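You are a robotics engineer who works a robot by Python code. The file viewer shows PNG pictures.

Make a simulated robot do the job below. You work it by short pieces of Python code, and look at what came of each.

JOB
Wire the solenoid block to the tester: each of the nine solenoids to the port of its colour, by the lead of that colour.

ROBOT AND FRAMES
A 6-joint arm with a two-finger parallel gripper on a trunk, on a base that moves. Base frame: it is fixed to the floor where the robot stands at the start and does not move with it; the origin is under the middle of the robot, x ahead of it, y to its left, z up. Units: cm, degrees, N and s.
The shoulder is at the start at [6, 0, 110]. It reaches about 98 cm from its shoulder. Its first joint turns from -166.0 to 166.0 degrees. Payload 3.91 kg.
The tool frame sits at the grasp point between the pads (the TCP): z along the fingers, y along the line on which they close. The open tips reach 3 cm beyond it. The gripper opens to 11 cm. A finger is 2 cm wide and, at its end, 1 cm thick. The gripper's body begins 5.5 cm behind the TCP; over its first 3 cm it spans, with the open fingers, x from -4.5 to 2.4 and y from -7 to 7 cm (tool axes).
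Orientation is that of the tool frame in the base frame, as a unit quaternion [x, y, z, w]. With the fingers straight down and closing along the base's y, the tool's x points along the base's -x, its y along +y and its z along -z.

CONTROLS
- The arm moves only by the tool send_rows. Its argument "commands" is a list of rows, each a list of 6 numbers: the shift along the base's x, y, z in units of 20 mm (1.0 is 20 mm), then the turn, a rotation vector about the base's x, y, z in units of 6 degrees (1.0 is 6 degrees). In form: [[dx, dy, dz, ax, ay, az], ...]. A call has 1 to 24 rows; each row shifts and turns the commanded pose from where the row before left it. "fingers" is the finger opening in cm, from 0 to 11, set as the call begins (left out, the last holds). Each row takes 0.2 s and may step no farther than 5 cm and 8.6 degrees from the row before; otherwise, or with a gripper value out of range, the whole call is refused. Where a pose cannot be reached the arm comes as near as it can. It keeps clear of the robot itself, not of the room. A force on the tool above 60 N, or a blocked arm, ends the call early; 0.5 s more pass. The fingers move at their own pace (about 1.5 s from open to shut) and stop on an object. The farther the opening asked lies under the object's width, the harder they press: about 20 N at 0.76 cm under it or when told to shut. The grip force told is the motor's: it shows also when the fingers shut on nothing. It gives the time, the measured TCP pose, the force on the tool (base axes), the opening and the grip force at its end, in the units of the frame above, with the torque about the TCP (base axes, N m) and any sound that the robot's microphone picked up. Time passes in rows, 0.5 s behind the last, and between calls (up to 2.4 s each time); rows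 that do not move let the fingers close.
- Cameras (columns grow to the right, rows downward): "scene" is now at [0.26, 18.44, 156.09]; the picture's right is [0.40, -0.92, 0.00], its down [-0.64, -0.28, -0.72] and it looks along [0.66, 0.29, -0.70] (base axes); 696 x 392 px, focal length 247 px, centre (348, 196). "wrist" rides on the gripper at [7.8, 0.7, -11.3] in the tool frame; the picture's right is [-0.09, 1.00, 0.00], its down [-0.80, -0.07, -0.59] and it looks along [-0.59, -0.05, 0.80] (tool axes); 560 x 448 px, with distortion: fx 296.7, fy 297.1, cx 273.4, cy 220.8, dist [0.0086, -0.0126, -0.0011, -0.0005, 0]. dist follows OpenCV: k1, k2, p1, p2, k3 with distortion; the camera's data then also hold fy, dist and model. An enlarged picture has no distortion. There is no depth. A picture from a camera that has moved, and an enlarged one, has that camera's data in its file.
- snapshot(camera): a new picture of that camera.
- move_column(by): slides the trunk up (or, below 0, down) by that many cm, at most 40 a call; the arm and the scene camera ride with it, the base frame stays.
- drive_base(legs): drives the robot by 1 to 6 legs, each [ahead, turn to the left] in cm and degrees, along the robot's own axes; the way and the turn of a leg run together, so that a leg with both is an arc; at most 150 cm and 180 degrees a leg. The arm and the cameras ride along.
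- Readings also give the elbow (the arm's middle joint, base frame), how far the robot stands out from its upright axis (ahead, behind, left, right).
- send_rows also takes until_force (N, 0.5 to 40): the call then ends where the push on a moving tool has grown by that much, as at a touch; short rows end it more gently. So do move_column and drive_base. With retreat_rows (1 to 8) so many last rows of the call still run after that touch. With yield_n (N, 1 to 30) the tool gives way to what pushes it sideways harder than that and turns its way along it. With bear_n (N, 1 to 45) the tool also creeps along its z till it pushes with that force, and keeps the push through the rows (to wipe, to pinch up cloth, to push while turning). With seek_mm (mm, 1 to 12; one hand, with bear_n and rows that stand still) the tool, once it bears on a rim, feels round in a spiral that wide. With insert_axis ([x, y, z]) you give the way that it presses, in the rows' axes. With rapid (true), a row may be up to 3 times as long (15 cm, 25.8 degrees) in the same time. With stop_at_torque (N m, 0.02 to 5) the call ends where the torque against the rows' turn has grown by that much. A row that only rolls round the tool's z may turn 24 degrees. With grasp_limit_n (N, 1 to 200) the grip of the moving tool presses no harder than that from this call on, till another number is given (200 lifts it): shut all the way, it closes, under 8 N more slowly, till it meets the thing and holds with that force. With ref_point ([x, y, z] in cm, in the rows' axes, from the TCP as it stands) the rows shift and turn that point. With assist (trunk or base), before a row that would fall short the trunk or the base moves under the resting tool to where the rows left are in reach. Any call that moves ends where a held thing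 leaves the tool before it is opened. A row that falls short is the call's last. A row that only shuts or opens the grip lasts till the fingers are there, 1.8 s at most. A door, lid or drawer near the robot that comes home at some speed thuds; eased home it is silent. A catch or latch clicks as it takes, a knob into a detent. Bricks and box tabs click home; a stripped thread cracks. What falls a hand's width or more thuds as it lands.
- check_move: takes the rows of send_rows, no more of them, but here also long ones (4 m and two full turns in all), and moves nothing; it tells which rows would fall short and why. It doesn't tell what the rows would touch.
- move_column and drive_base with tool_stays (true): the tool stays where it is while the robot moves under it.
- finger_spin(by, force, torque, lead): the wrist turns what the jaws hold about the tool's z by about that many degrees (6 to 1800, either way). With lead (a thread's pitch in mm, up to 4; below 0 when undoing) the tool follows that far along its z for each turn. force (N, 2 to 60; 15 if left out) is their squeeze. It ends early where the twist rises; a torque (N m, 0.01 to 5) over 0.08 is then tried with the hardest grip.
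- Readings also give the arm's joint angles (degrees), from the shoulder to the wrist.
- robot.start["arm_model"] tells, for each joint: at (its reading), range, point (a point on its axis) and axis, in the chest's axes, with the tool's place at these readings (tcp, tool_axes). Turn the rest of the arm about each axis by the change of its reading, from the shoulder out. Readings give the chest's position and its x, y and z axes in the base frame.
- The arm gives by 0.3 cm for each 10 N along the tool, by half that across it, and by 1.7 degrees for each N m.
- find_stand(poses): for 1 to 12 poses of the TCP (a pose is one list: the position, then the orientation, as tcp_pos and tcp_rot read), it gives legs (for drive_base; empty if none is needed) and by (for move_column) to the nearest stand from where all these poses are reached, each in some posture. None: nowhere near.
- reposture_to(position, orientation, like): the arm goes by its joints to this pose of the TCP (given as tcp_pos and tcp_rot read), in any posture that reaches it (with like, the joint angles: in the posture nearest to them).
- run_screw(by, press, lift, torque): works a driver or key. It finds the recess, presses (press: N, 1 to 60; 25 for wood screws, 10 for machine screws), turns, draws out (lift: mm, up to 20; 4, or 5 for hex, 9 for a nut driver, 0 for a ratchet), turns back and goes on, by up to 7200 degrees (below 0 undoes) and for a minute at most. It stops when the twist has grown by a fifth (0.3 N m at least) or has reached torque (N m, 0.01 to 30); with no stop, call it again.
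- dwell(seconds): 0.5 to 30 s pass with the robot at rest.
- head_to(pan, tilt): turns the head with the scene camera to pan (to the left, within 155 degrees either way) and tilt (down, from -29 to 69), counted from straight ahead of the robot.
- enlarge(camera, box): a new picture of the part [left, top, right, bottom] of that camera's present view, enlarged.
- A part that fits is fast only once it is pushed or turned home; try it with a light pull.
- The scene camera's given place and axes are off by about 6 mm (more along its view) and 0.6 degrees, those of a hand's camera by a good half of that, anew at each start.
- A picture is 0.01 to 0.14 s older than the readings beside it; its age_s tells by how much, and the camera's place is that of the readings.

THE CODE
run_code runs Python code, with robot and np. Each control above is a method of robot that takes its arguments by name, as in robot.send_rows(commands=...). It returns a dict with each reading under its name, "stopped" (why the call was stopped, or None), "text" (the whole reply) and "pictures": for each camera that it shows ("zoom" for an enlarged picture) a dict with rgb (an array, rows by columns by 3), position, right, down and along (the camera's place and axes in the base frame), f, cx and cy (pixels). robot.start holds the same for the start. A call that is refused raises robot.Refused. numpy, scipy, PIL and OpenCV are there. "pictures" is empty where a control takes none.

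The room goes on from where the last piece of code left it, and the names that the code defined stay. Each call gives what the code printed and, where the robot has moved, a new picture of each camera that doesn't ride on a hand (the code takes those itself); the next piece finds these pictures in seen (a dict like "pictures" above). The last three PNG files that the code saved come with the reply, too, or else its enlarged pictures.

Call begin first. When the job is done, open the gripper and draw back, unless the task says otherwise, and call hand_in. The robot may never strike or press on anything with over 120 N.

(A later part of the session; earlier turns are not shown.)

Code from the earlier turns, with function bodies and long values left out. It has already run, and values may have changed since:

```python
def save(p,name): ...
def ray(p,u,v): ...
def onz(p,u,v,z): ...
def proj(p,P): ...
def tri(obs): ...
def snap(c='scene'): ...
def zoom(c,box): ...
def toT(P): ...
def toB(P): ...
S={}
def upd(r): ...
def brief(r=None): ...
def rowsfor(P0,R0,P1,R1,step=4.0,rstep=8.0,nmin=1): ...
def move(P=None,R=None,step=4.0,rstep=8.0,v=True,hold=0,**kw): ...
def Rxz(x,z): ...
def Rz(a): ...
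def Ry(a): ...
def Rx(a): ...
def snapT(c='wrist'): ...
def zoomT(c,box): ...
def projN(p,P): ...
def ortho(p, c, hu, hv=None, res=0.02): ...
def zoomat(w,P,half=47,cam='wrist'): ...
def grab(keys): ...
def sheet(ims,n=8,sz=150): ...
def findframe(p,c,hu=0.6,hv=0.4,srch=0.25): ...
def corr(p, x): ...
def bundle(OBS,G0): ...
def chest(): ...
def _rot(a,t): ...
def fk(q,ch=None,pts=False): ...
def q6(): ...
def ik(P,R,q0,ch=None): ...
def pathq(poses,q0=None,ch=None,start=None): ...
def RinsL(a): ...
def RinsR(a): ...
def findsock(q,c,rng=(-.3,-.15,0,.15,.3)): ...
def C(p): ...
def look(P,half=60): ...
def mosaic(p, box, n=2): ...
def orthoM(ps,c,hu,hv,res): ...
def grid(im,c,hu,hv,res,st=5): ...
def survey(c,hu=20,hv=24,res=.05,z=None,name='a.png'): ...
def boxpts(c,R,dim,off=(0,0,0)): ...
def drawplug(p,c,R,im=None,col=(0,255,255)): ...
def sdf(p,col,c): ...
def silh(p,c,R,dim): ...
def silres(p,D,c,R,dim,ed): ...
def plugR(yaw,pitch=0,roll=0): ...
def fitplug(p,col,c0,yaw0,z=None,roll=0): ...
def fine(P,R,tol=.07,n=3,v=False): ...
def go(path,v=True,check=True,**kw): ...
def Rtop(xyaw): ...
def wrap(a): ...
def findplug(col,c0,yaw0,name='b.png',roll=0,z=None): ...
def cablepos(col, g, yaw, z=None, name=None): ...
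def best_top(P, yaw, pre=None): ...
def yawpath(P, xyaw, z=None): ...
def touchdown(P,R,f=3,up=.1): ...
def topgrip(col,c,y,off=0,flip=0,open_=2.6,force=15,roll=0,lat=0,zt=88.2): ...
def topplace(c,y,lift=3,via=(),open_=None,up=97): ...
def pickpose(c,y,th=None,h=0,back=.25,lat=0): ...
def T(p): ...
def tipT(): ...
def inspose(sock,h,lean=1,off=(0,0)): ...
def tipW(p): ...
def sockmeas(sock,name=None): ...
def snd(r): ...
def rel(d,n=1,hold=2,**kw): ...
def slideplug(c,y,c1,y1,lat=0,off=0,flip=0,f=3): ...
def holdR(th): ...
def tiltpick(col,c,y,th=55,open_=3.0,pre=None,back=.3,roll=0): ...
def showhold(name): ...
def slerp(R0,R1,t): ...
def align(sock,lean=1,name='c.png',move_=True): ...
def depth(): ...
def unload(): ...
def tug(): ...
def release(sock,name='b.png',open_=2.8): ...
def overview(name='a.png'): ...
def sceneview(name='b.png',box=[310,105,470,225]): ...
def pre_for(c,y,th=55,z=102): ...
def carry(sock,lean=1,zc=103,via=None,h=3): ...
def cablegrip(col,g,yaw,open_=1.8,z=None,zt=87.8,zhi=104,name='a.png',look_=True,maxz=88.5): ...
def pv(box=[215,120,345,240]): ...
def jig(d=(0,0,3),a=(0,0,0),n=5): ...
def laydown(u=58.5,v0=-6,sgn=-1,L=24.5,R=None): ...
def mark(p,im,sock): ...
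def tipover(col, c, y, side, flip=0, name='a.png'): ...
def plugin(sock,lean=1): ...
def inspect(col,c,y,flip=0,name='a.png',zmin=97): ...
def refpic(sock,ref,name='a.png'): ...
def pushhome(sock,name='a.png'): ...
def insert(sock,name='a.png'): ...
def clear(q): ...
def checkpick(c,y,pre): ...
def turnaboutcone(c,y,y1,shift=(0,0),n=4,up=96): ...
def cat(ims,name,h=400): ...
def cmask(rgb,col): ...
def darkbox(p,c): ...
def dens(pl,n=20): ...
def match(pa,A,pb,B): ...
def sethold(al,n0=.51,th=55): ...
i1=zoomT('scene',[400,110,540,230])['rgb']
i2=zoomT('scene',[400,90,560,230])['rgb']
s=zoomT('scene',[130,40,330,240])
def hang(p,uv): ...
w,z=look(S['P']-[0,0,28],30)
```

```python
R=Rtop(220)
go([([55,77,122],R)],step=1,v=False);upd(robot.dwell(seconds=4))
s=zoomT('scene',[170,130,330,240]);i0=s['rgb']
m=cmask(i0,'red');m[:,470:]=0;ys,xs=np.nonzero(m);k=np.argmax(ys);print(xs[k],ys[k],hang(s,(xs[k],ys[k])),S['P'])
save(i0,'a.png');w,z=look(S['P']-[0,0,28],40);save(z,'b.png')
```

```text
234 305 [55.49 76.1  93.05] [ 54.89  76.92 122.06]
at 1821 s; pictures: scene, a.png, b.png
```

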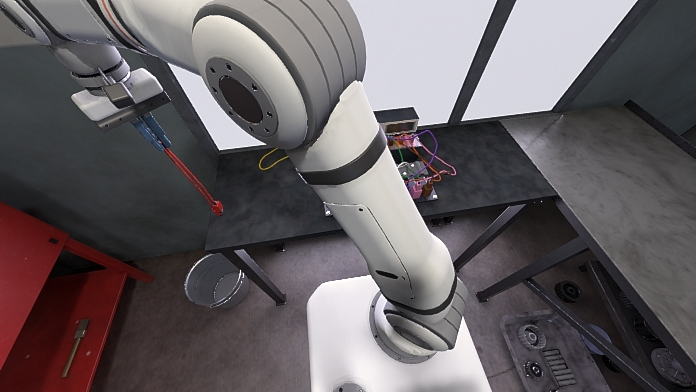

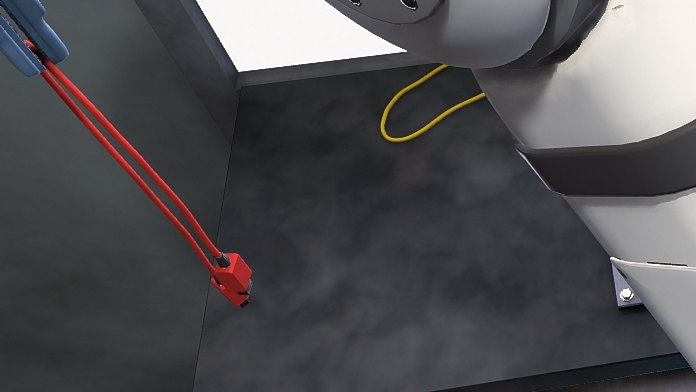

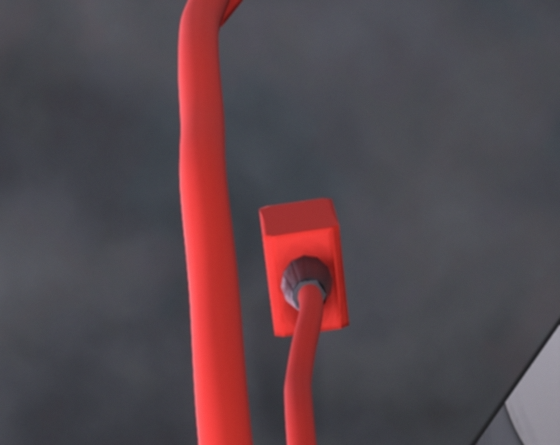

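```python
R=Rtop(220);o=np.array([55,77.]);d=np.array([.62,-.785])
go([(np.r_[o,116.5],R)],step=1,v=False)
go([(np.r_[o+d*s_,z_],R) for s_,z_ in[(2,115),(6,113.5),(11,111.3),(15,109),(20,106),(24,101.5),(26.5,96),(27,89.4)]],step=.8,until_force=4)
rel([0,0,0],1,4,fingers=1.8)
go([(S['P']+[0,0,10],R)],v=False)
go([([60,62,110],Ry(5)*Rtop(180))],fingers=11,hold=4)
ps=survey([66,64],hu=20,hv=22,name='a.png')
```

```text
t 1841.0 P [71.72 55.96 89.57] z [-0.01  0.   -1.  ] F [-0.05  1.02 -0.1 ] w 0.3 g 20.0 J [-24.8, 44.5, 0.0, 95.3, 0.1, 40.5, -15.3] stop None
t 1845.7 P [ 59.98  61.81 109.87] z [-0.09  0.   -1.  ] F [-0.16  0.93  0.2 ] w 11.01 g 0.2 J [-35.4, 21.2, 0.0, 99.5, 3.4, 63.4, 33.7] stop None
at 1846 s; pictures: scene, a.png
```

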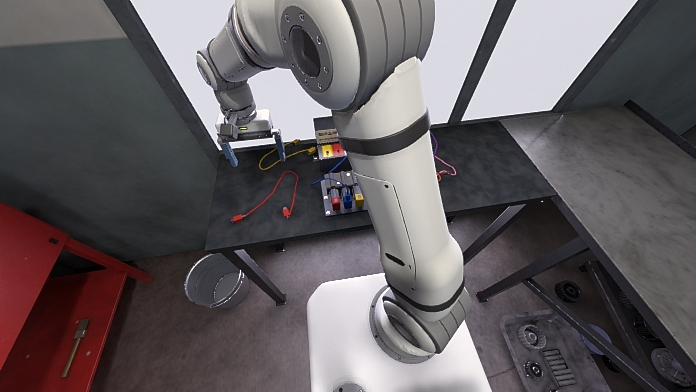

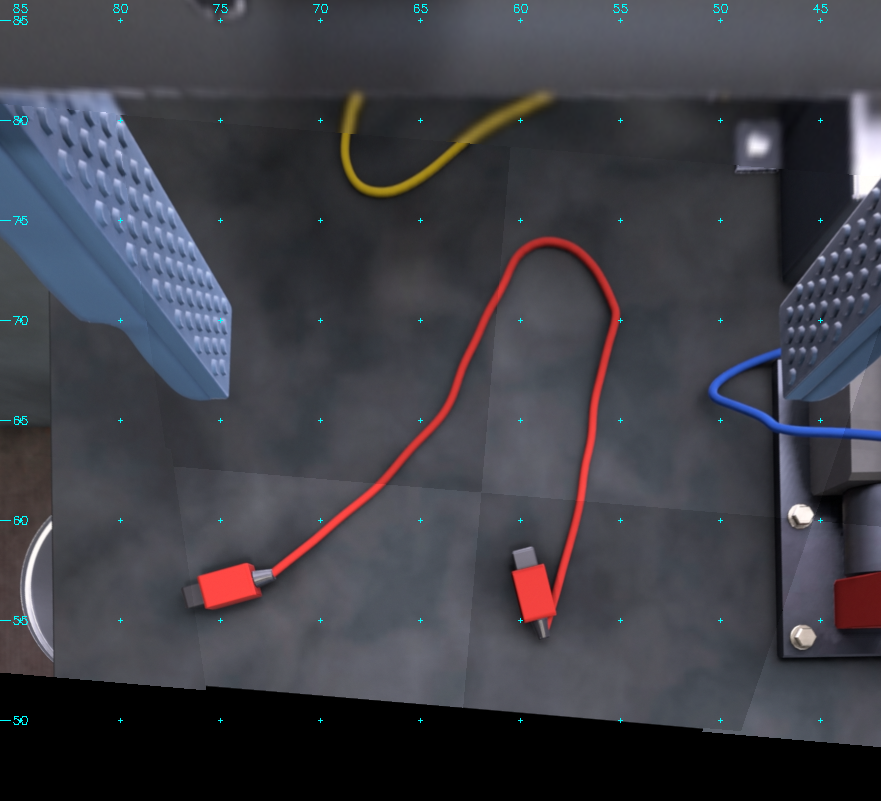

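```python
c,y,roll=inspect('red',np.array([56.7,74.6]),105,flip=0,zmin=104)
if roll==0 and checkpick(c,y,pre_for(c,y)):
    tiltpick('red',c,y,open_=3.0,pre=[(S['P']+[0,0,3],S['R'])],back=.3)
```

```text
red roll 0 [56.68 74.65 85.72] 105.6 fits [np.float64(0.039), np.float64(0.081)]
pick [-30.3   49.75 110.79  90.31  52.41  23.98] margins [116.67  68.25  34.41  73.69  62.39  50.32] {'deck': 15.4, 'panel': 19.7, 'block': 14.0, 'window': 25.7}
red plug [56.77 74.55 85.72] 105.5 fit 0.031
red plug [56.87 74.48 85.72] 106.0 fit 0.035
STOP: stopped in row 5: the force on the tool changed by as much as was asked; the commanded pose now lies on the ro
touch 87.49
corner z 85.03207971625875
in tool [-0.37  0.02  2.84] along 0.23 hold [-0.48  0.04  2.85]
t 1857.2 P [57.47 72.26 87.54] z [-0.23  0.79 -0.57] F [-0.05  0.31 -0.6 ] w 1.5 g 20.2 J [-29.8, 49.9, 0.0, 110.6, 89.4, 53.0, 24.1] stop None
at 1858 s; pictures: scene, a.png, b.png
```

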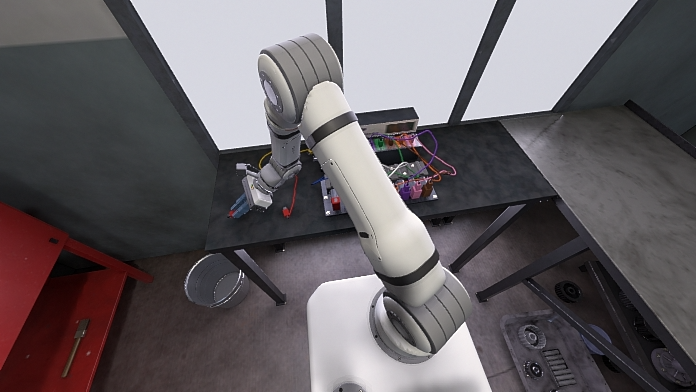

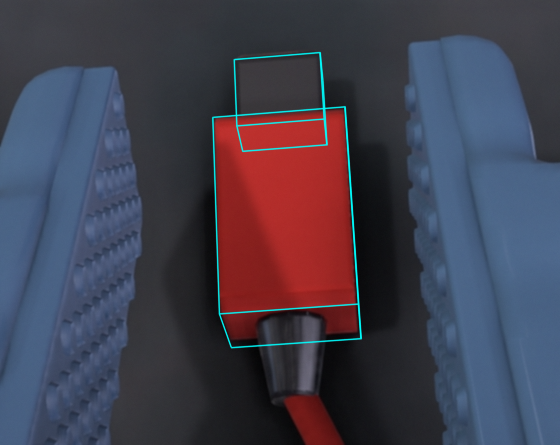

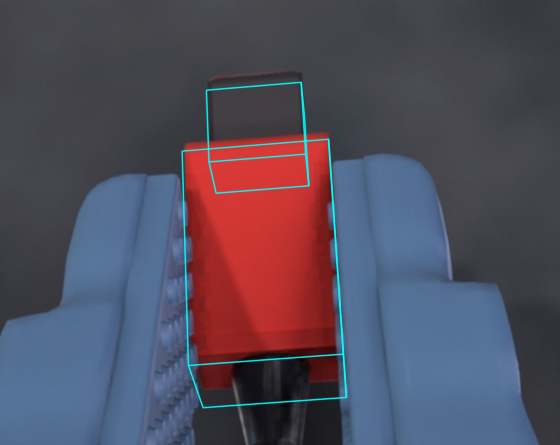

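```python
sethold(.33)
go([([60,70,98],slerp(S['R'],Rtop(100),.5)),([69,64,110],Rtop(100))],step=2,rstep=6,v=False)
carry('p1',zc=105,via=[([74,52,107],RinsL(15))])
print(align('p1',1));save(zoomT('scene',[220,110,400,240]),'a.png')
```

```text
t 1867.3 P [75.23 41.55 99.45] z [ 0.01 -0.57 -0.82] F [-0.02  0.51 -0.6 ] w 1.5 g 19.6 J [-21.5, 40.9, 0.0, 90.3, -35.9, 67.0, 130.4] stop None
p1 ok True seen-model [ 0.02 -0.11  0.  ] size [1.3  0.88] q 64 | sock-tip [ 0.16 -0.37 -1.26] by size [ 0.16 -0.41 -1.29] | reading tip [0.   0.21 1.22]
p1 ok True seen-model [0. 0. 0.] size [1.29 0.87] q 54 | sock-tip [ 0.08 -0.01 -1.14] by size [ 0.07 -0.12 -1.23] | reading tip [-0.04 -0.05  1.27]
p1 ok True seen-model [ 0.13 -0.19  0.  ] size [1.3  0.88] q 51 | sock-tip [ 0.05 -0.04 -1.27] by size [ 0.05 -0.02 -1.26] | reading tip [ 0.09 -0.1   1.28]
True
at 1870 s; pictures: scene, c.png, a.png
```

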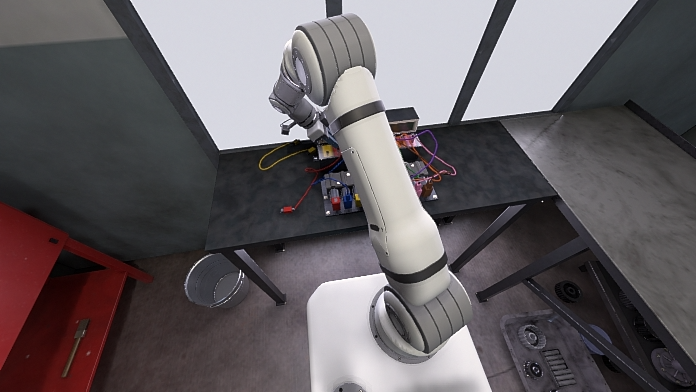

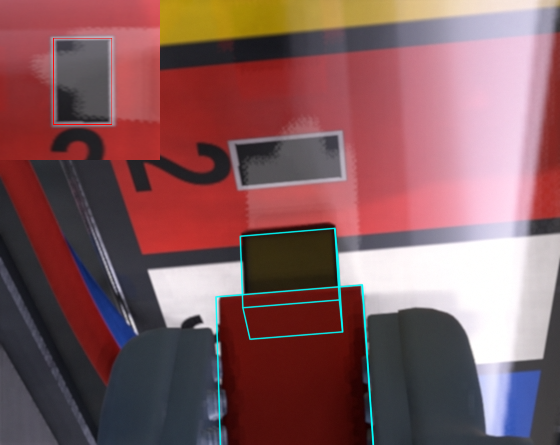

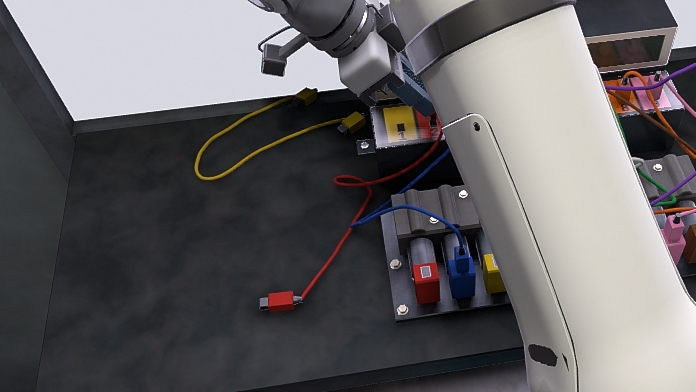

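```python
if insert('p1'):
    print(depth());tug();release('p1','b.png')
    go([([70,52,112],Rtop(110)),([64,58,112],Rtop(150)),([58,56,110],Ry(5)*Rtop(180))],fingers=11,hold=3)
    ps=survey([63,52],hu=18,hv=24,name='c.png')
```

```text
first stop depth 0.11 [-1.13 -0.13 -0.7 ] True
push travel 0.78 [-0.1  -0.69  3.6 ] True []
push travel 1.12 [0.23 0.17 3.6 ] True []
push travel 1.11 [ 0.29 -0.75  4.2 ] True []
1.2213247241145098
tug [-1.43  0.39 -5.05] depth 1.2 1.09 1.1
t 1890.4 P [ 75.06  46.18 106.68] z [ 0.01 -0.58 -0.82] F [-0.04 -0.3   0.5 ] w 2.8 g 0.0 J [-25.4, 37.6, 0.0, 83.2, -32.6, 77.4, 126.7] stop None
t 1894.1 P [ 58.07  56.02 110.15] z [-0.09  0.   -1.  ] F [-0.21 -0.07  0.6 ] w 10.97 g 0.1 J [-31.1, 14.8, 0.0, 108.5, 2.9, 61.0, 29.5] stop None
at 1894 s; pictures: scene, a.png, b.png, c.png
```

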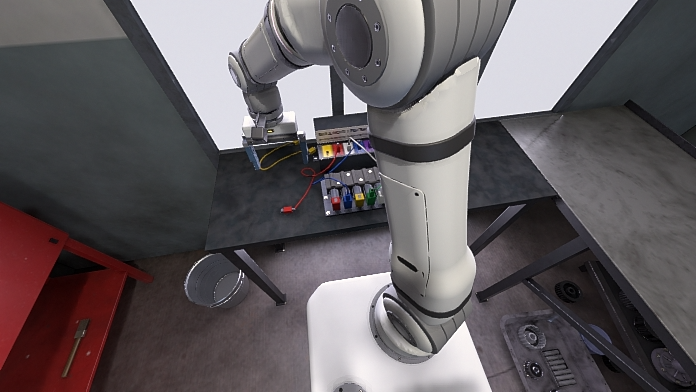

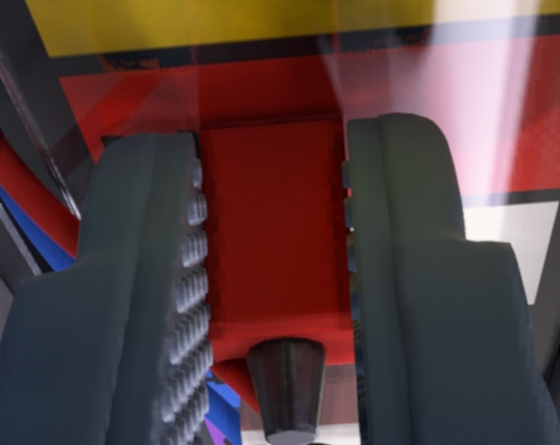

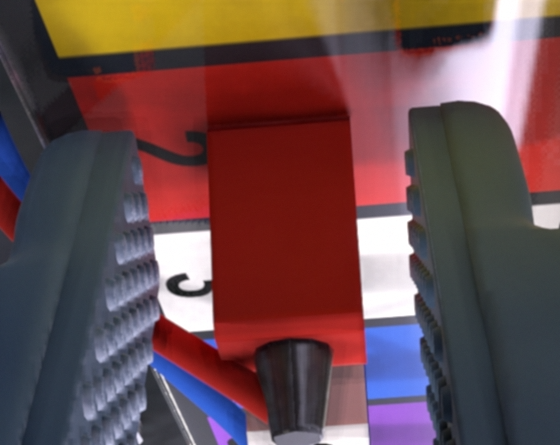

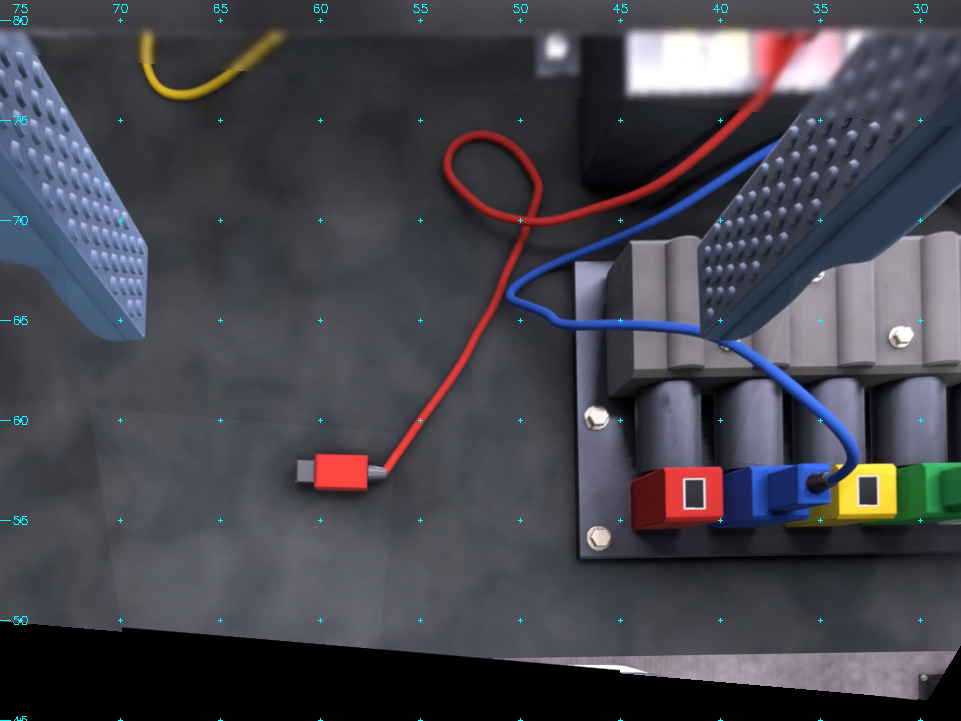

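```python
go([([58,59,104],Rtop(150))],v=False)
c,y,roll=inspect('red',np.array([57.4,59.0]),89,flip=0,zmin=100)
if roll==0:
    c,y=topgrip('red',c,y,off=0,flip=0,open_=2.6,zt=88.4)
    topplace([57.5,66],118,lift=2.5,open_=3.2,up=95)
    c,y,roll=inspect('red',np.array([57.5,66]),118,zmin=95)
    print(checkpick(c,y,pre_for(c,y)))
```

```text
red roll 0 [57.53 58.51 85.72] 90.0 fits [np.float64(0.067), np.float64(0.071)]
red plug [57.54 58.89 85.72] 88.9 fit 0.05
no touch 88.48
t 1904.8 P [57.48 58.76 88.46] z [ 0.01 -0.   -1.  ] F [-0.57 -0.42  0.9 ] w 1.52 g 12.5 J [-35.6, 35.8, 0.0, 117.5, -0.5, 26.6, 127.1] stop None
no touch 88.59
t 1910.0 P [57.5  65.77 94.99] z [ 0. -0. -1.] F [-0.78 -0.49  0.4 ] w 3.23 g 0.0 J [-42.0, 32.3, 0.0, 108.5, -0.2, 39.2, 103.9] stop None
red roll 0 [57.49 65.88 85.72] 118.9 fits [np.float64(0.039), np.float64(0.076)]
pick [-20.45  50.63 108.13  68.35  60.63  24.26] margins [124.36  67.37  35.81  95.65  52.13  71.38] {'deck': 9.2, 'panel': 12.8, 'block': 9.3, 'window': 20.9}
True
at 1911 s; pictures: scene, b.png, a.png
```

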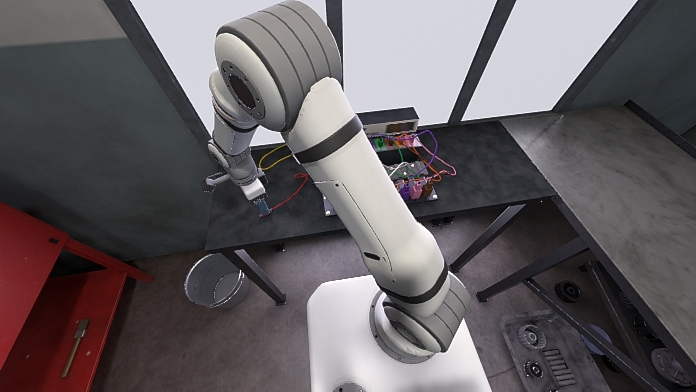

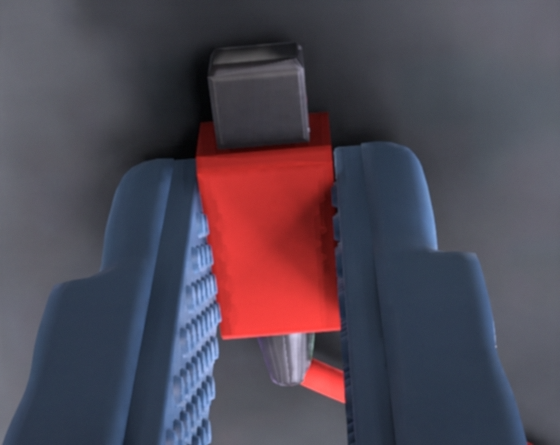

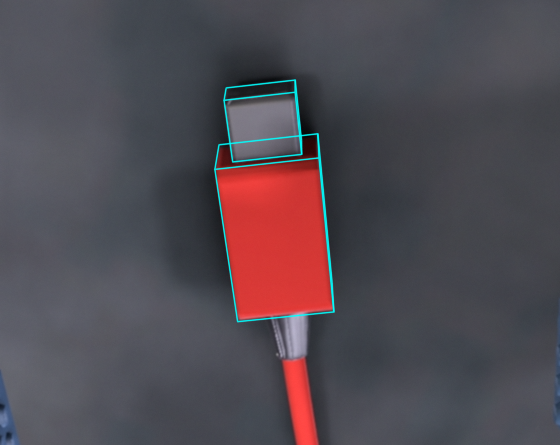

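```python
tiltpick('red',c,y,open_=3.0,pre=[(S['P']+[0,0,3],S['R'])],back=.3)
```

```text
red plug [57.47 65.85 85.72] 119.4 fit 0.033
red plug [57.44 65.88 85.72] 119.1 fit 0.034
STOP: stopped in row 5: the force on the tool changed by as much as was asked; the commanded pose now lies on the ro
touch 87.72
corner z 85.1034334719293
in tool [-0.33 -0.02  2.78] along 0.21 hold [-0.49  0.04  2.84]
t 1918.6 P [58.75 63.68 87.73] z [-0.39  0.72 -0.57] F [-0.41 -0.04  2.4 ] w 1.49 g 19.8 J [-20.1, 50.6, 0.0, 108.1, 68.2, 60.9, 23.8] stop None
at 1920 s; pictures: scene, a.png, b.png
```

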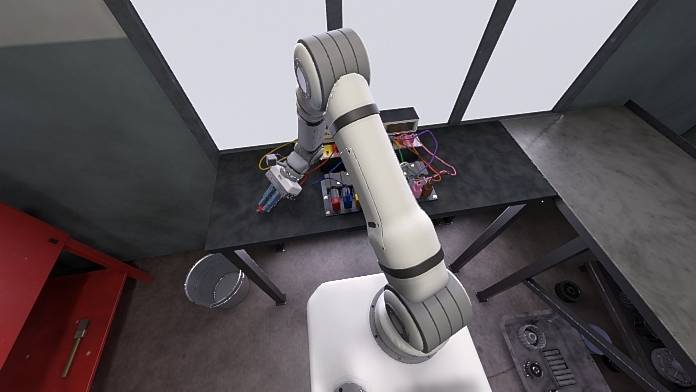

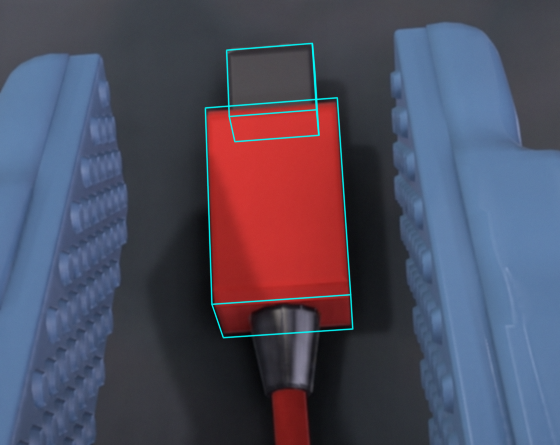

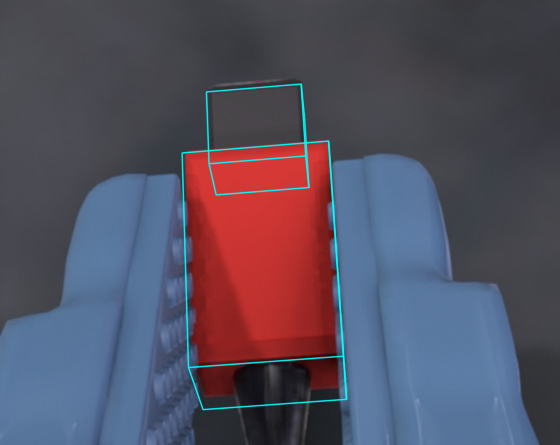

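```python
carry('s0',zc=103,via=[([58,55,104],Rtop(95))])
print(align('s0',1));save(zoomT('scene',[250,110,400,230]),'a.png')
```

```text
t 1925.9 P [55.86 45.21 97.69] z [ 0.01 -0.57 -0.82] F [-0.29 -0.56 -0.4 ] w 1.49 g 19.6 J [-34.8, 26.6, 0.0, 121.8, -34.0, 57.8, 148.9] stop None
s0 ok False seen-model [0.1  0.14 0.  ] size [1.25 0.87] q 3 | sock-tip [ 0.19  0.03 -1.1 ] by size [ 0.17 -0.47 -1.48] | reading tip [-0.17  0.03  1.21]
False
at 1927 s; pictures: scene, c.png, a.png
```

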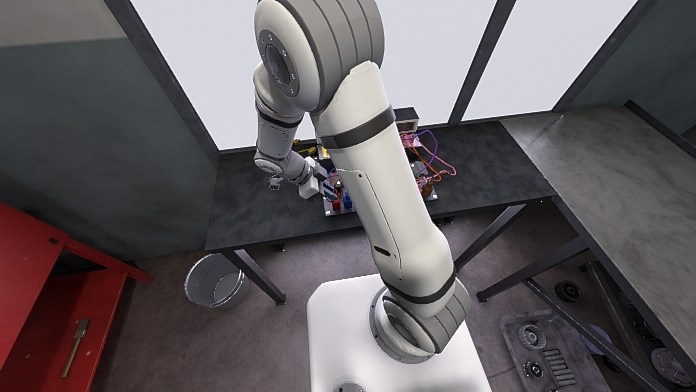

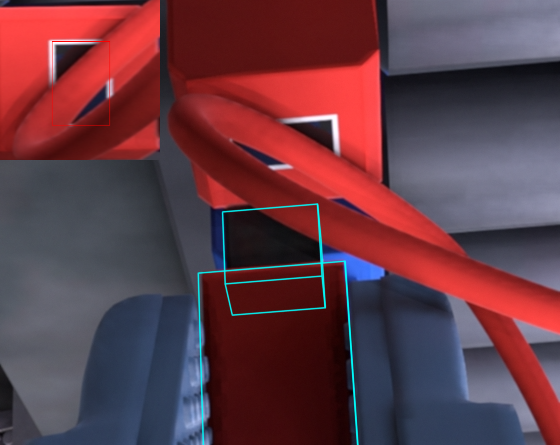

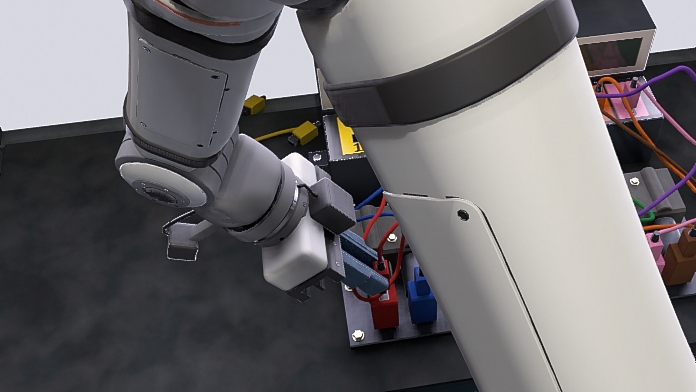

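```python
save(zoomT('wrist',[150,0,470,256]),'a.png')
go([(S['P']+[0,0,4],S['R'])],step=1,hold=2)
save(zoomT('wrist',[150,0,470,256]),'b.png');save(zoomT('scene',[300,150,370,220]),'c.png')
```

```text
t 1928.3 P [ 55.76  45.29 100.  ] z [ 0.01 -0.57 -0.82] F [-0.46  0.27 -0.2 ] w 1.49 g 20.3 J [-35.1, 24.0, 0.0, 121.2, -33.0, 60.9, 147.1] stop None
at 1928 s; pictures: scene, a.png, b.png, c.png
```

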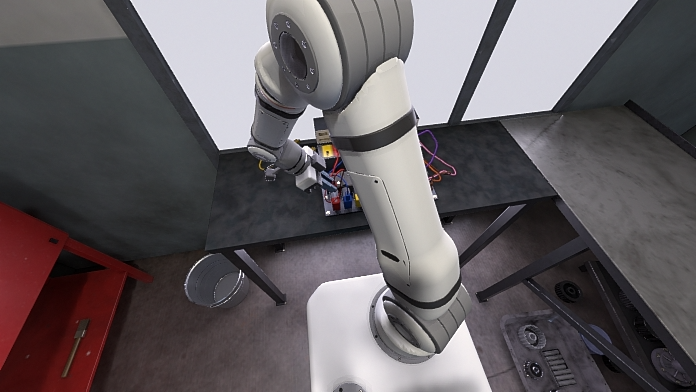

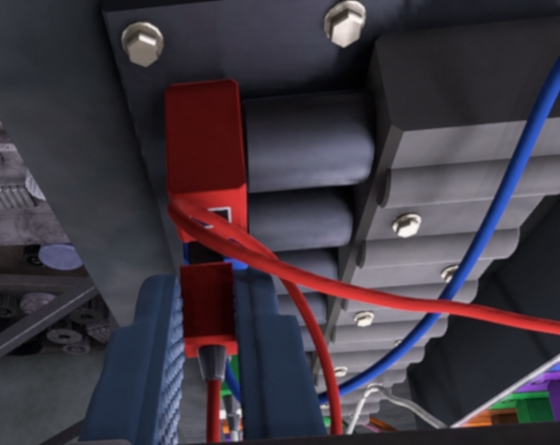

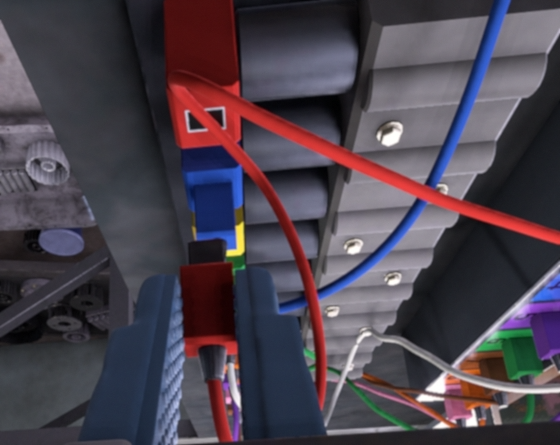

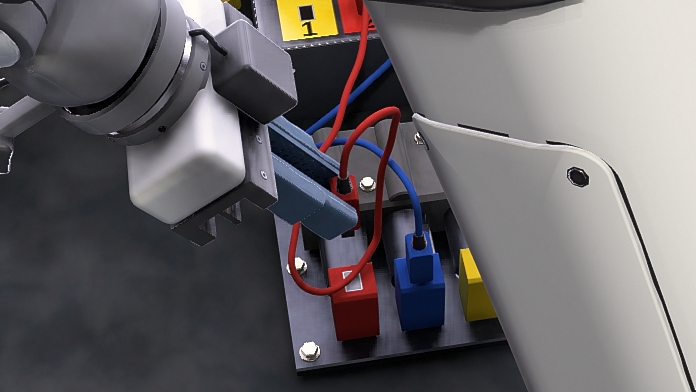

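```python
Pi,Ri=inspose('s0',1.6,1)
go([(Pi+[-1,4,9],Ri),(Pi+[-4,13,6],Ri),(Pi+[-5,13,-1.5],Ri)],step=1.5,until_force=4,hold=2)
i1=zoomT('scene',[260,140,370,230])['rgb']
go([(Pi+[-5,6,-.5],Ri),(Pi+[-4,0,0],Ri)],step=1,until_force=4,hold=2)
i2=zoomT('scene',[260,140,370,230])['rgb'];cat([i1,i2],'a.png');save(zoomT('wrist',[150,0,470,256]),'b.png')
```

```text
t 1938.5 P [50.71 58.1  94.82] z [ 0.01 -0.57 -0.82] F [ 0.53 -0.48 -0.2 ] w 1.49 g 20.1 J [-51.0, 34.9, 0.0, 112.4, -24.4, 63.2, 157.0] stop None
t 1944.6 P [51.93 45.18 96.27] z [ 0.01 -0.57 -0.82] F [ 0.16 -0.93 -1.  ] w 1.49 g 19.5 J [-38.0, 25.8, 0.0, 127.5, -33.9, 54.5, 153.8] stop None
at 1945 s; pictures: scene, a.png, b.png
```

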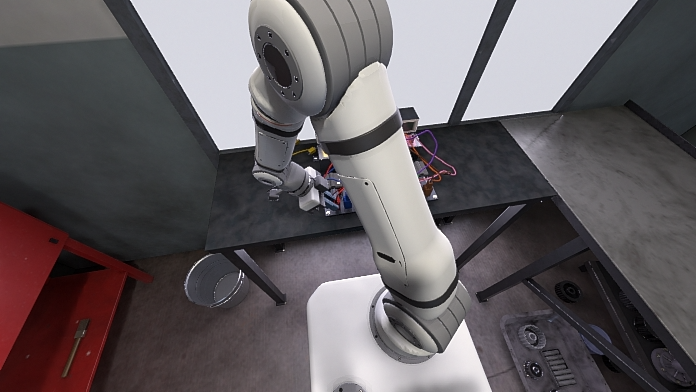

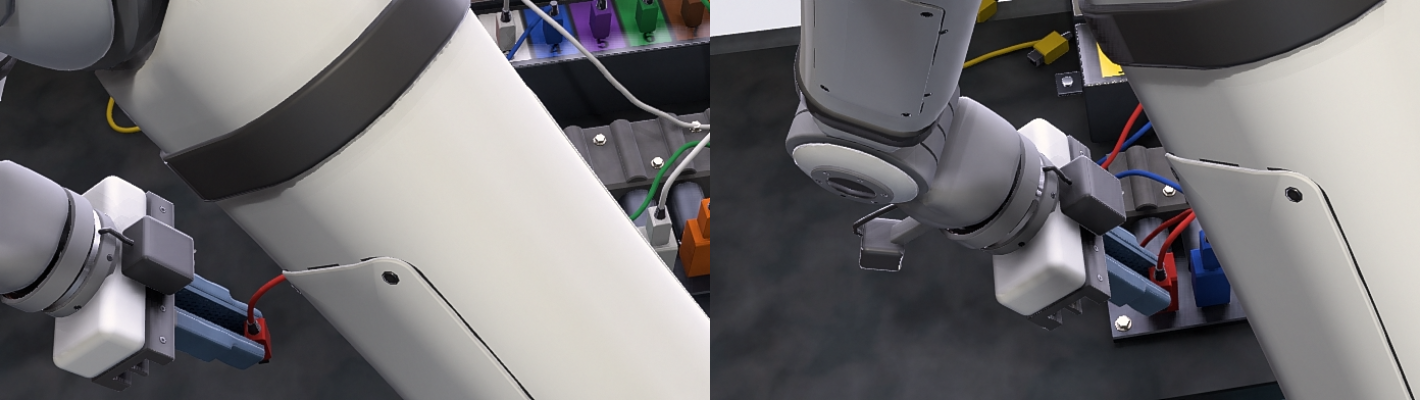

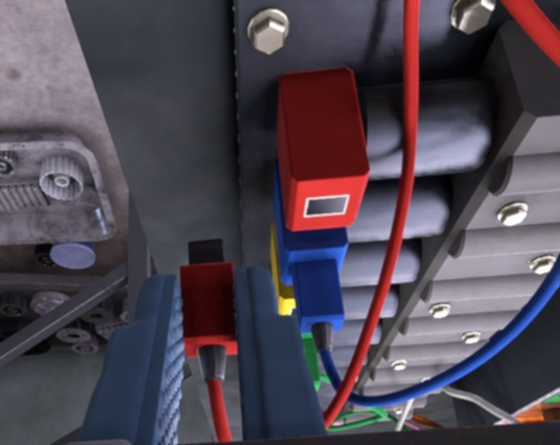

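```python
go([(Pi,Ri)],step=.7,until_force=4,v=False)
ok=align('s0',1);print(ok);save(zoomT('wrist',[150,0,470,256]),'b.png')
```

```text
s0 ok True seen-model [0.13 0.15 0.  ] size [1.28 0.86] q 125 | sock-tip [-0.03  0.02 -1.21] by size [-0.03 -0.15 -1.34] | reading tip [ 0.12 -0.02  1.26]
s0 ok True seen-model [-0.01 -0.07  0.  ] size [1.3  0.88] q 127 | sock-tip [-0.   -0.02 -1.28] by size [-0.01 -0.05 -1.31] | reading tip [ 0.   -0.09  1.3 ]
True
at 1948 s; pictures: scene, c.png, b.png
```

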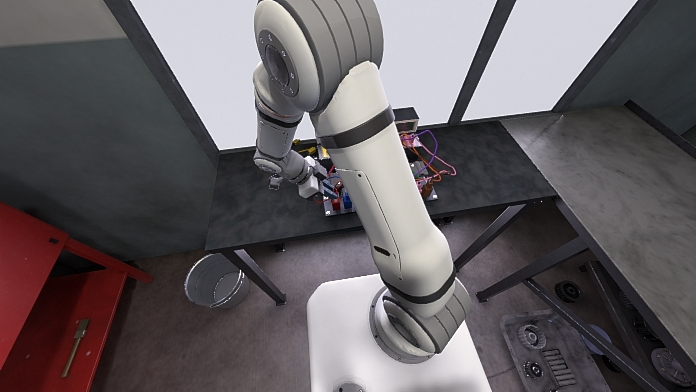

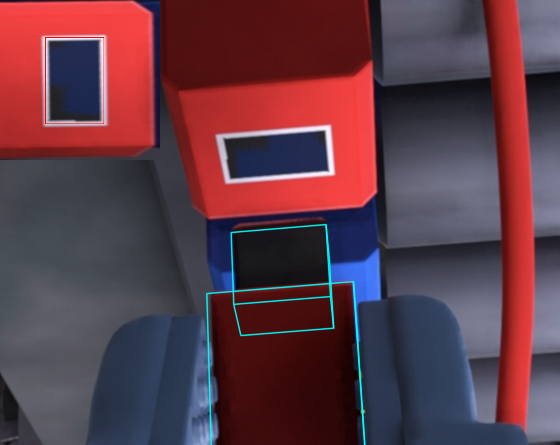

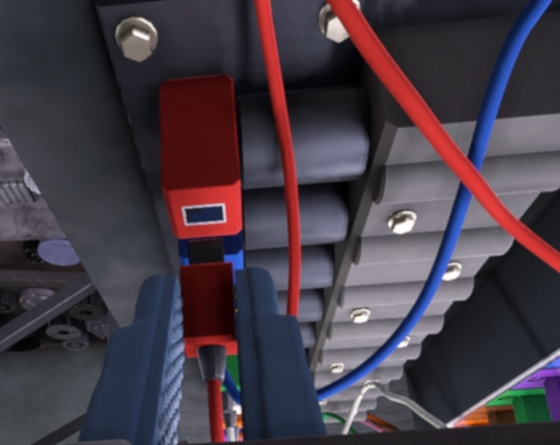

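```python
if insert('s0'):
    print(depth());tug();release('s0','b.png')
    go([([56,50,112],Rtop(110)),([58,46,114],Rtop(180))],hold=1,v=False)
    go([([60,46,113],Ry(5)*Rtop(180))],fingers=11,hold=4)
    save(zoomT('wrist',[100,0,440,250]),'c.png')
```

```text
first stop depth 0.2 [-0.29 -0.56 -0.5 ] True
push travel 0.6 [ 0.04 -0.41 -1.2 ] True []
push travel 0.59 [-0.26 -1.07  0.7 ] True []
0.7881641269653272
tug [-1.29 -0.33 -2.83] depth 0.79 0.79 0.79
t 1963.6 P [ 55.74  49.84 105.31] z [ 0.01 -0.57 -0.82] F [ 0.16  0.38 -1.4 ] w 2.79 g 0.0 J [-39.7, 21.3, 0.0, 114.3, -28.5, 70.4, 144.7] stop None
t 1968.2 P [ 59.87  46.08 113.02] z [-0.09 -0.   -1.  ] F [ 0.04 -0.41 -0.5 ] w 10.94 g 0.0 J [-18.8, 10.1, 0.0, 110.1, 1.7, 64.7, 17.9] stop None
at 1968 s; pictures: scene, a.png, b.png, c.png
```

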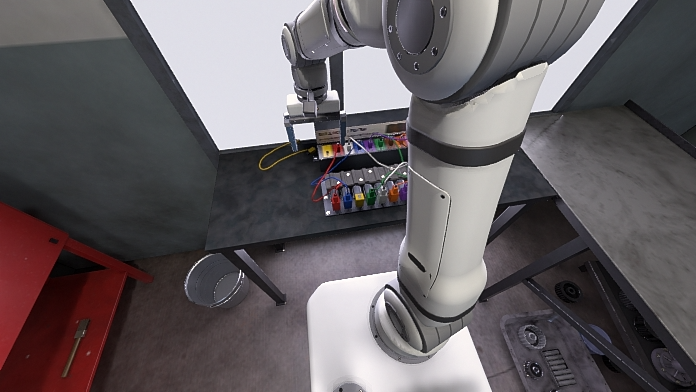

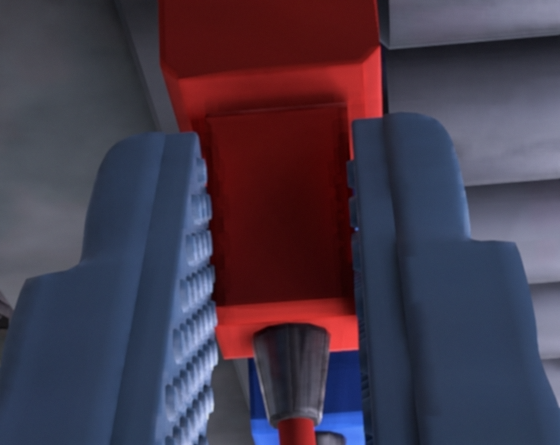

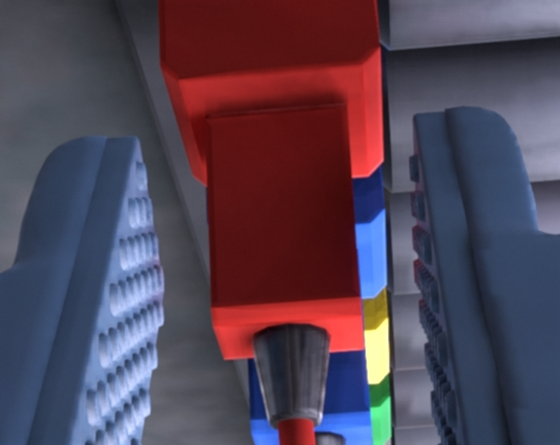

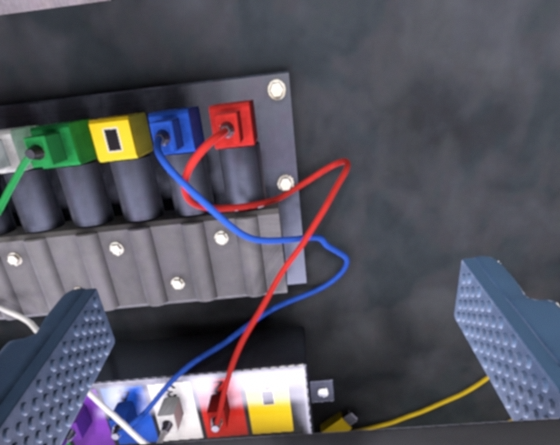

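```python
go([([68,58,112],Rtop(150)),([77,62,108],Rtop(125))],fingers=11,hold=4)
ps=survey([78,60],hu=13,hv=16,res=.04,name='a.png');save(snapT(),'b.png')
```

```text
t 1970.7 P [ 77.07  61.91 108.09] z [-0.01 -0.   -1.  ] F [-0.03 -0.2  -0.1 ] w 10.94 g 0.1 J [-27.6, 40.9, 0.0, 69.4, 0.2, 70.1, 82.3] stop None
at 1971 s; pictures: scene, a.png, b.png
```

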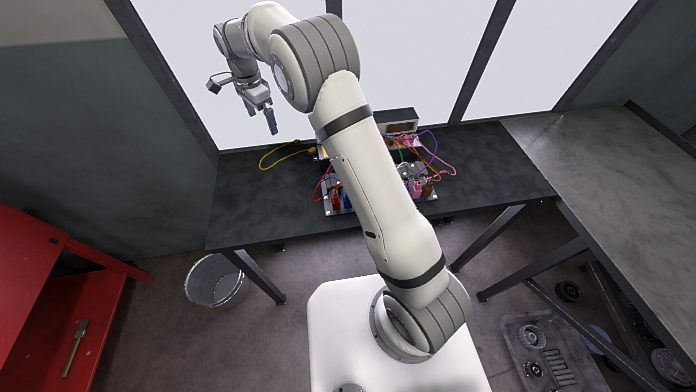

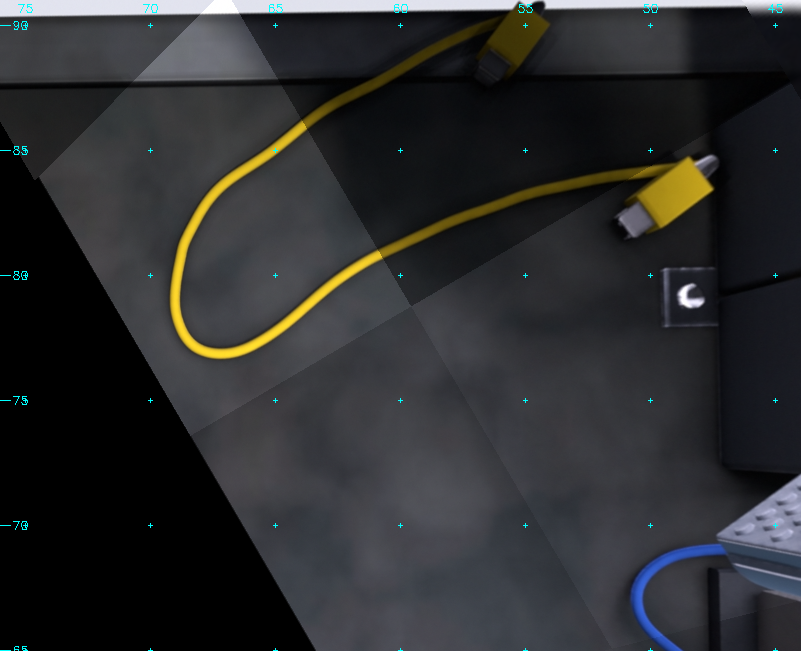

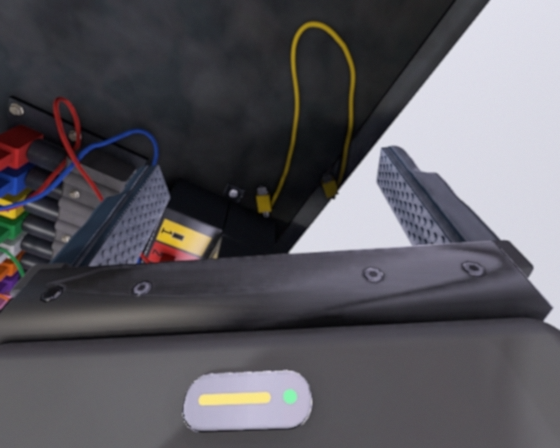

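```python
cablegrip('yellow',(78.1,64.4),128,open_=1.8,zhi=104)
print(S['r']['width'])
if S['r']['width']>.15:
    go([([77,66,89.5],Rtop(128)),([68,74,90],Rtop(135)),([66,73,102],Rtop(160)),([64,70,116],Rtop(190)),([58,74,123],Rtop(220))],step=1.5,rstep=5,until_force=4)
    upd(robot.dwell(seconds=4))
    s=zoomT('scene',[170,130,330,240]);i0=s['rgb']
    m=cmask(i0,'yellow');m[:,470:]=0;ys,xs=np.nonzero(m);k=np.argmax(ys);print(xs[k],ys[k],hang(s,(xs[k],ys[k])),S['P'])
    save(i0,'a.png');w,z=look(S['P']-[0,0,25],50);save(z,'c.png')
```

```text
yellow cable [78.19 64.47 85.4 ] 128.4 [-0.15 -0.11 -0.14]
STOP: stopped in row 7: the force on the tool changed by as much as was asked; the commanded pose now lies on the ro
t 1976.0 P [78.36 64.3  87.98] z [-0.  0. -1.] F [-0.26 -0.37  1.7 ] w 1.83 g 0.1 J [-29.0, 57.3, 0.0, 70.8, 0.1, 51.9, 80.6] stop stopped in row 7: the force on the tool changed by as much as was asked; the commanded pose now lies on the row's line, as far along as the tool got
t 1977.5 P [78.38 64.3  87.99] z [-0.  0. -1.] F [-0.34 -0.25  0.8 ] w 0.28 g 19.7 J [-29.0, 57.3, 0.0, 70.8, 0.1, 51.9, 80.6] stop None
0.28
t 1998.9 P [ 58.01  74.15 123.13] z [ 0. -0. -1.] F [-0.32  0.55  0.2 ] w 0.28 g 20.0 J [-47.9, 24.3, 0.0, 73.6, -0.3, 82.0, 8.3] stop None
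263 264 [58.32 73.67 94.19] [ 58.03  74.14 123.1 ]
at 2003 s; pictures: scene, b.png, a.png, c.png
```

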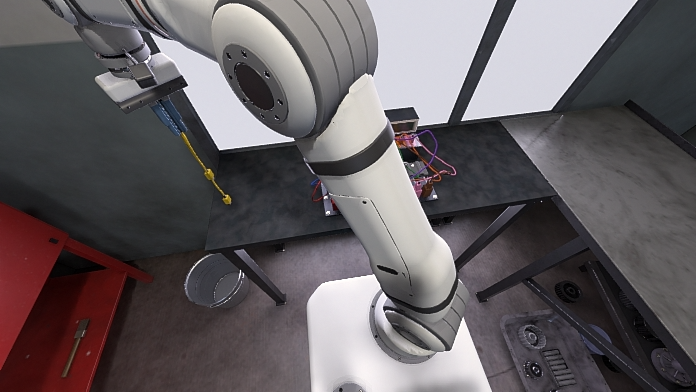

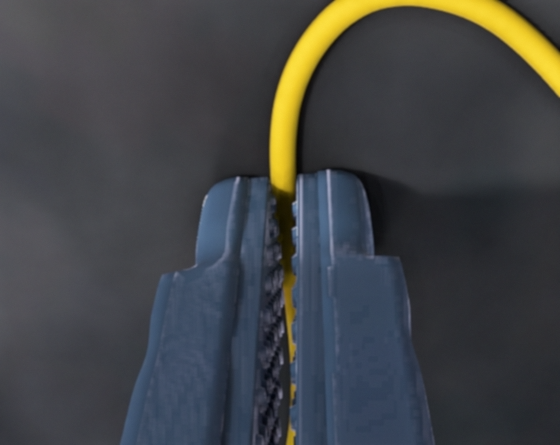

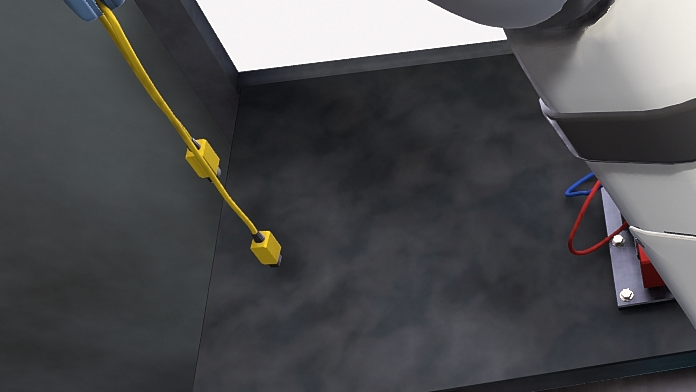

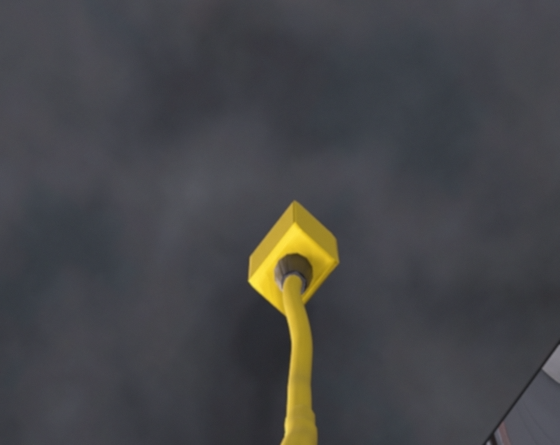

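```python
q,e=tri([(z,292,268),(s,259,237)]);print(q,e)
L=S['P'][2]-(q[2]-3.55);print('L',L)
R=Rtop(254);o=np.array([55,77.]);d=np.array([.72,-.69]);z0=85.1+L
go([(np.r_[o,z0+3],R)],step=1,rstep=3,v=False);upd(robot.dwell(seconds=3))
w,z=look(S['P']-[0,0,25],50);save(z,'c.png')
print(z0)
```

```text
[59.45 74.31 95.79] [0.9064415055472388, 0.9064415055472566]
L 30.85722921330286
115.95722921330285
at 2009 s; pictures: scene, c.png
```

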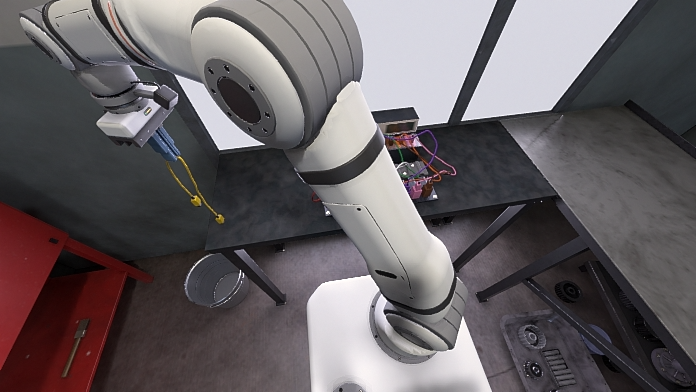

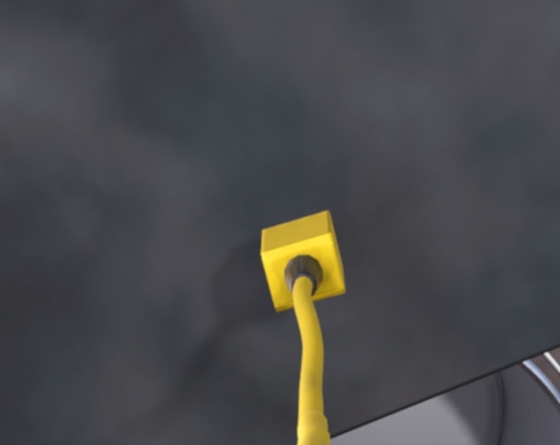

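```python
ims=[]
for i in range(4):
    upd(robot.dwell(seconds=.7));w,z=look(S['P']-[0,0,25],50);ims.append(z['rgb'][120:380,170:430])
cat(ims,'a.png',300);s=zoomT('scene',[150,130,290,240]);save(s,'b.png')
```

```text
at 2012 s; pictures: scene, a.png, b.png
```

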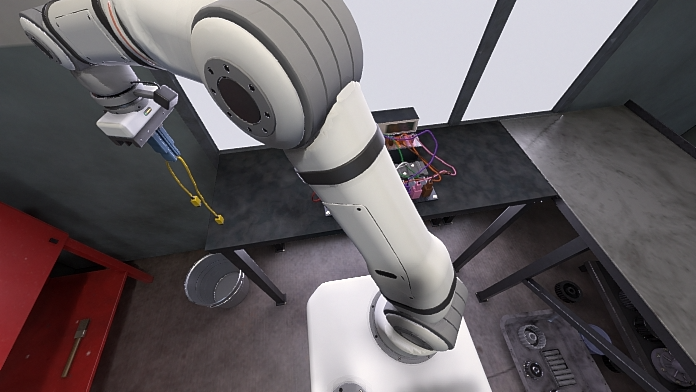

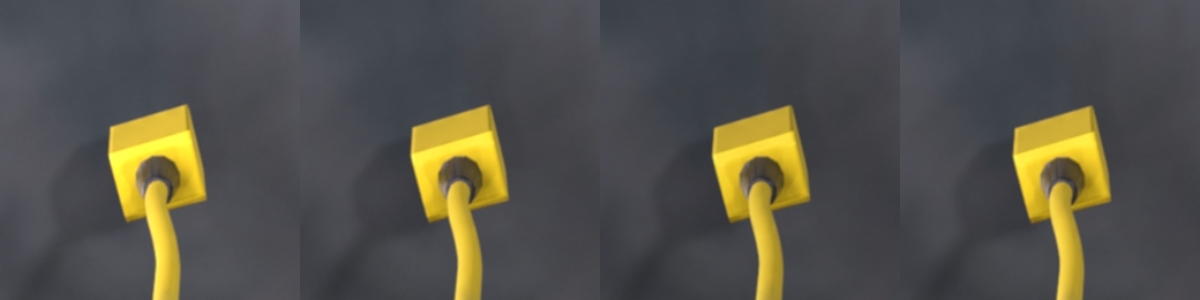

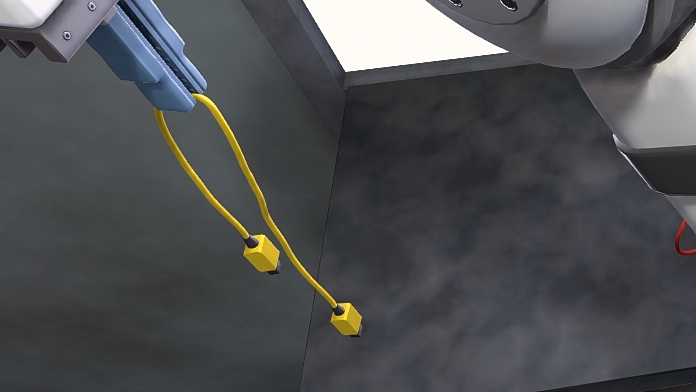

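```python
R=Rtop(240);o=np.array([55.5,78.]);d=np.array([.53,-.85])
go([(np.r_[o,117],R)],step=1,v=False)
go([(np.r_[o+d*s_,z_],R) for s_,z_ in[(2,115),(6,113),(10.5,110.5),(13,107),(17,104.5),(22,101.5),(25,96),(25.5,89.4)]],step=.8,until_force=4)
rel([0,0,0],1,4,fingers=1.8)
go([(S['P']+[0,0,12],R)],v=False)
go([([60,62,110],Ry(5)*Rtop(180))],fingers=11,hold=4)
ps=survey([66,64],hu=20,hv=22,name='a.png')
```

```text
t 2029.9 P [69.02 56.28 89.27] z [ 0.    0.01 -1.  ] F [-0.15  0.33  0.4 ] w 0.28 g 20.2 J [-26.3, 42.2, 0.0, 100.7, 0.2, 36.7, -33.8] stop None
t 2034.9 P [ 59.91  62.   109.83] z [-0.09 -0.   -1.  ] F [ 0.44  0.24 -0.7 ] w 11.0 g 0.1 J [-35.6, 21.5, 0.0, 99.0, 3.2, 63.7, 34.0] stop None
at 2035 s; pictures: scene, a.png
```

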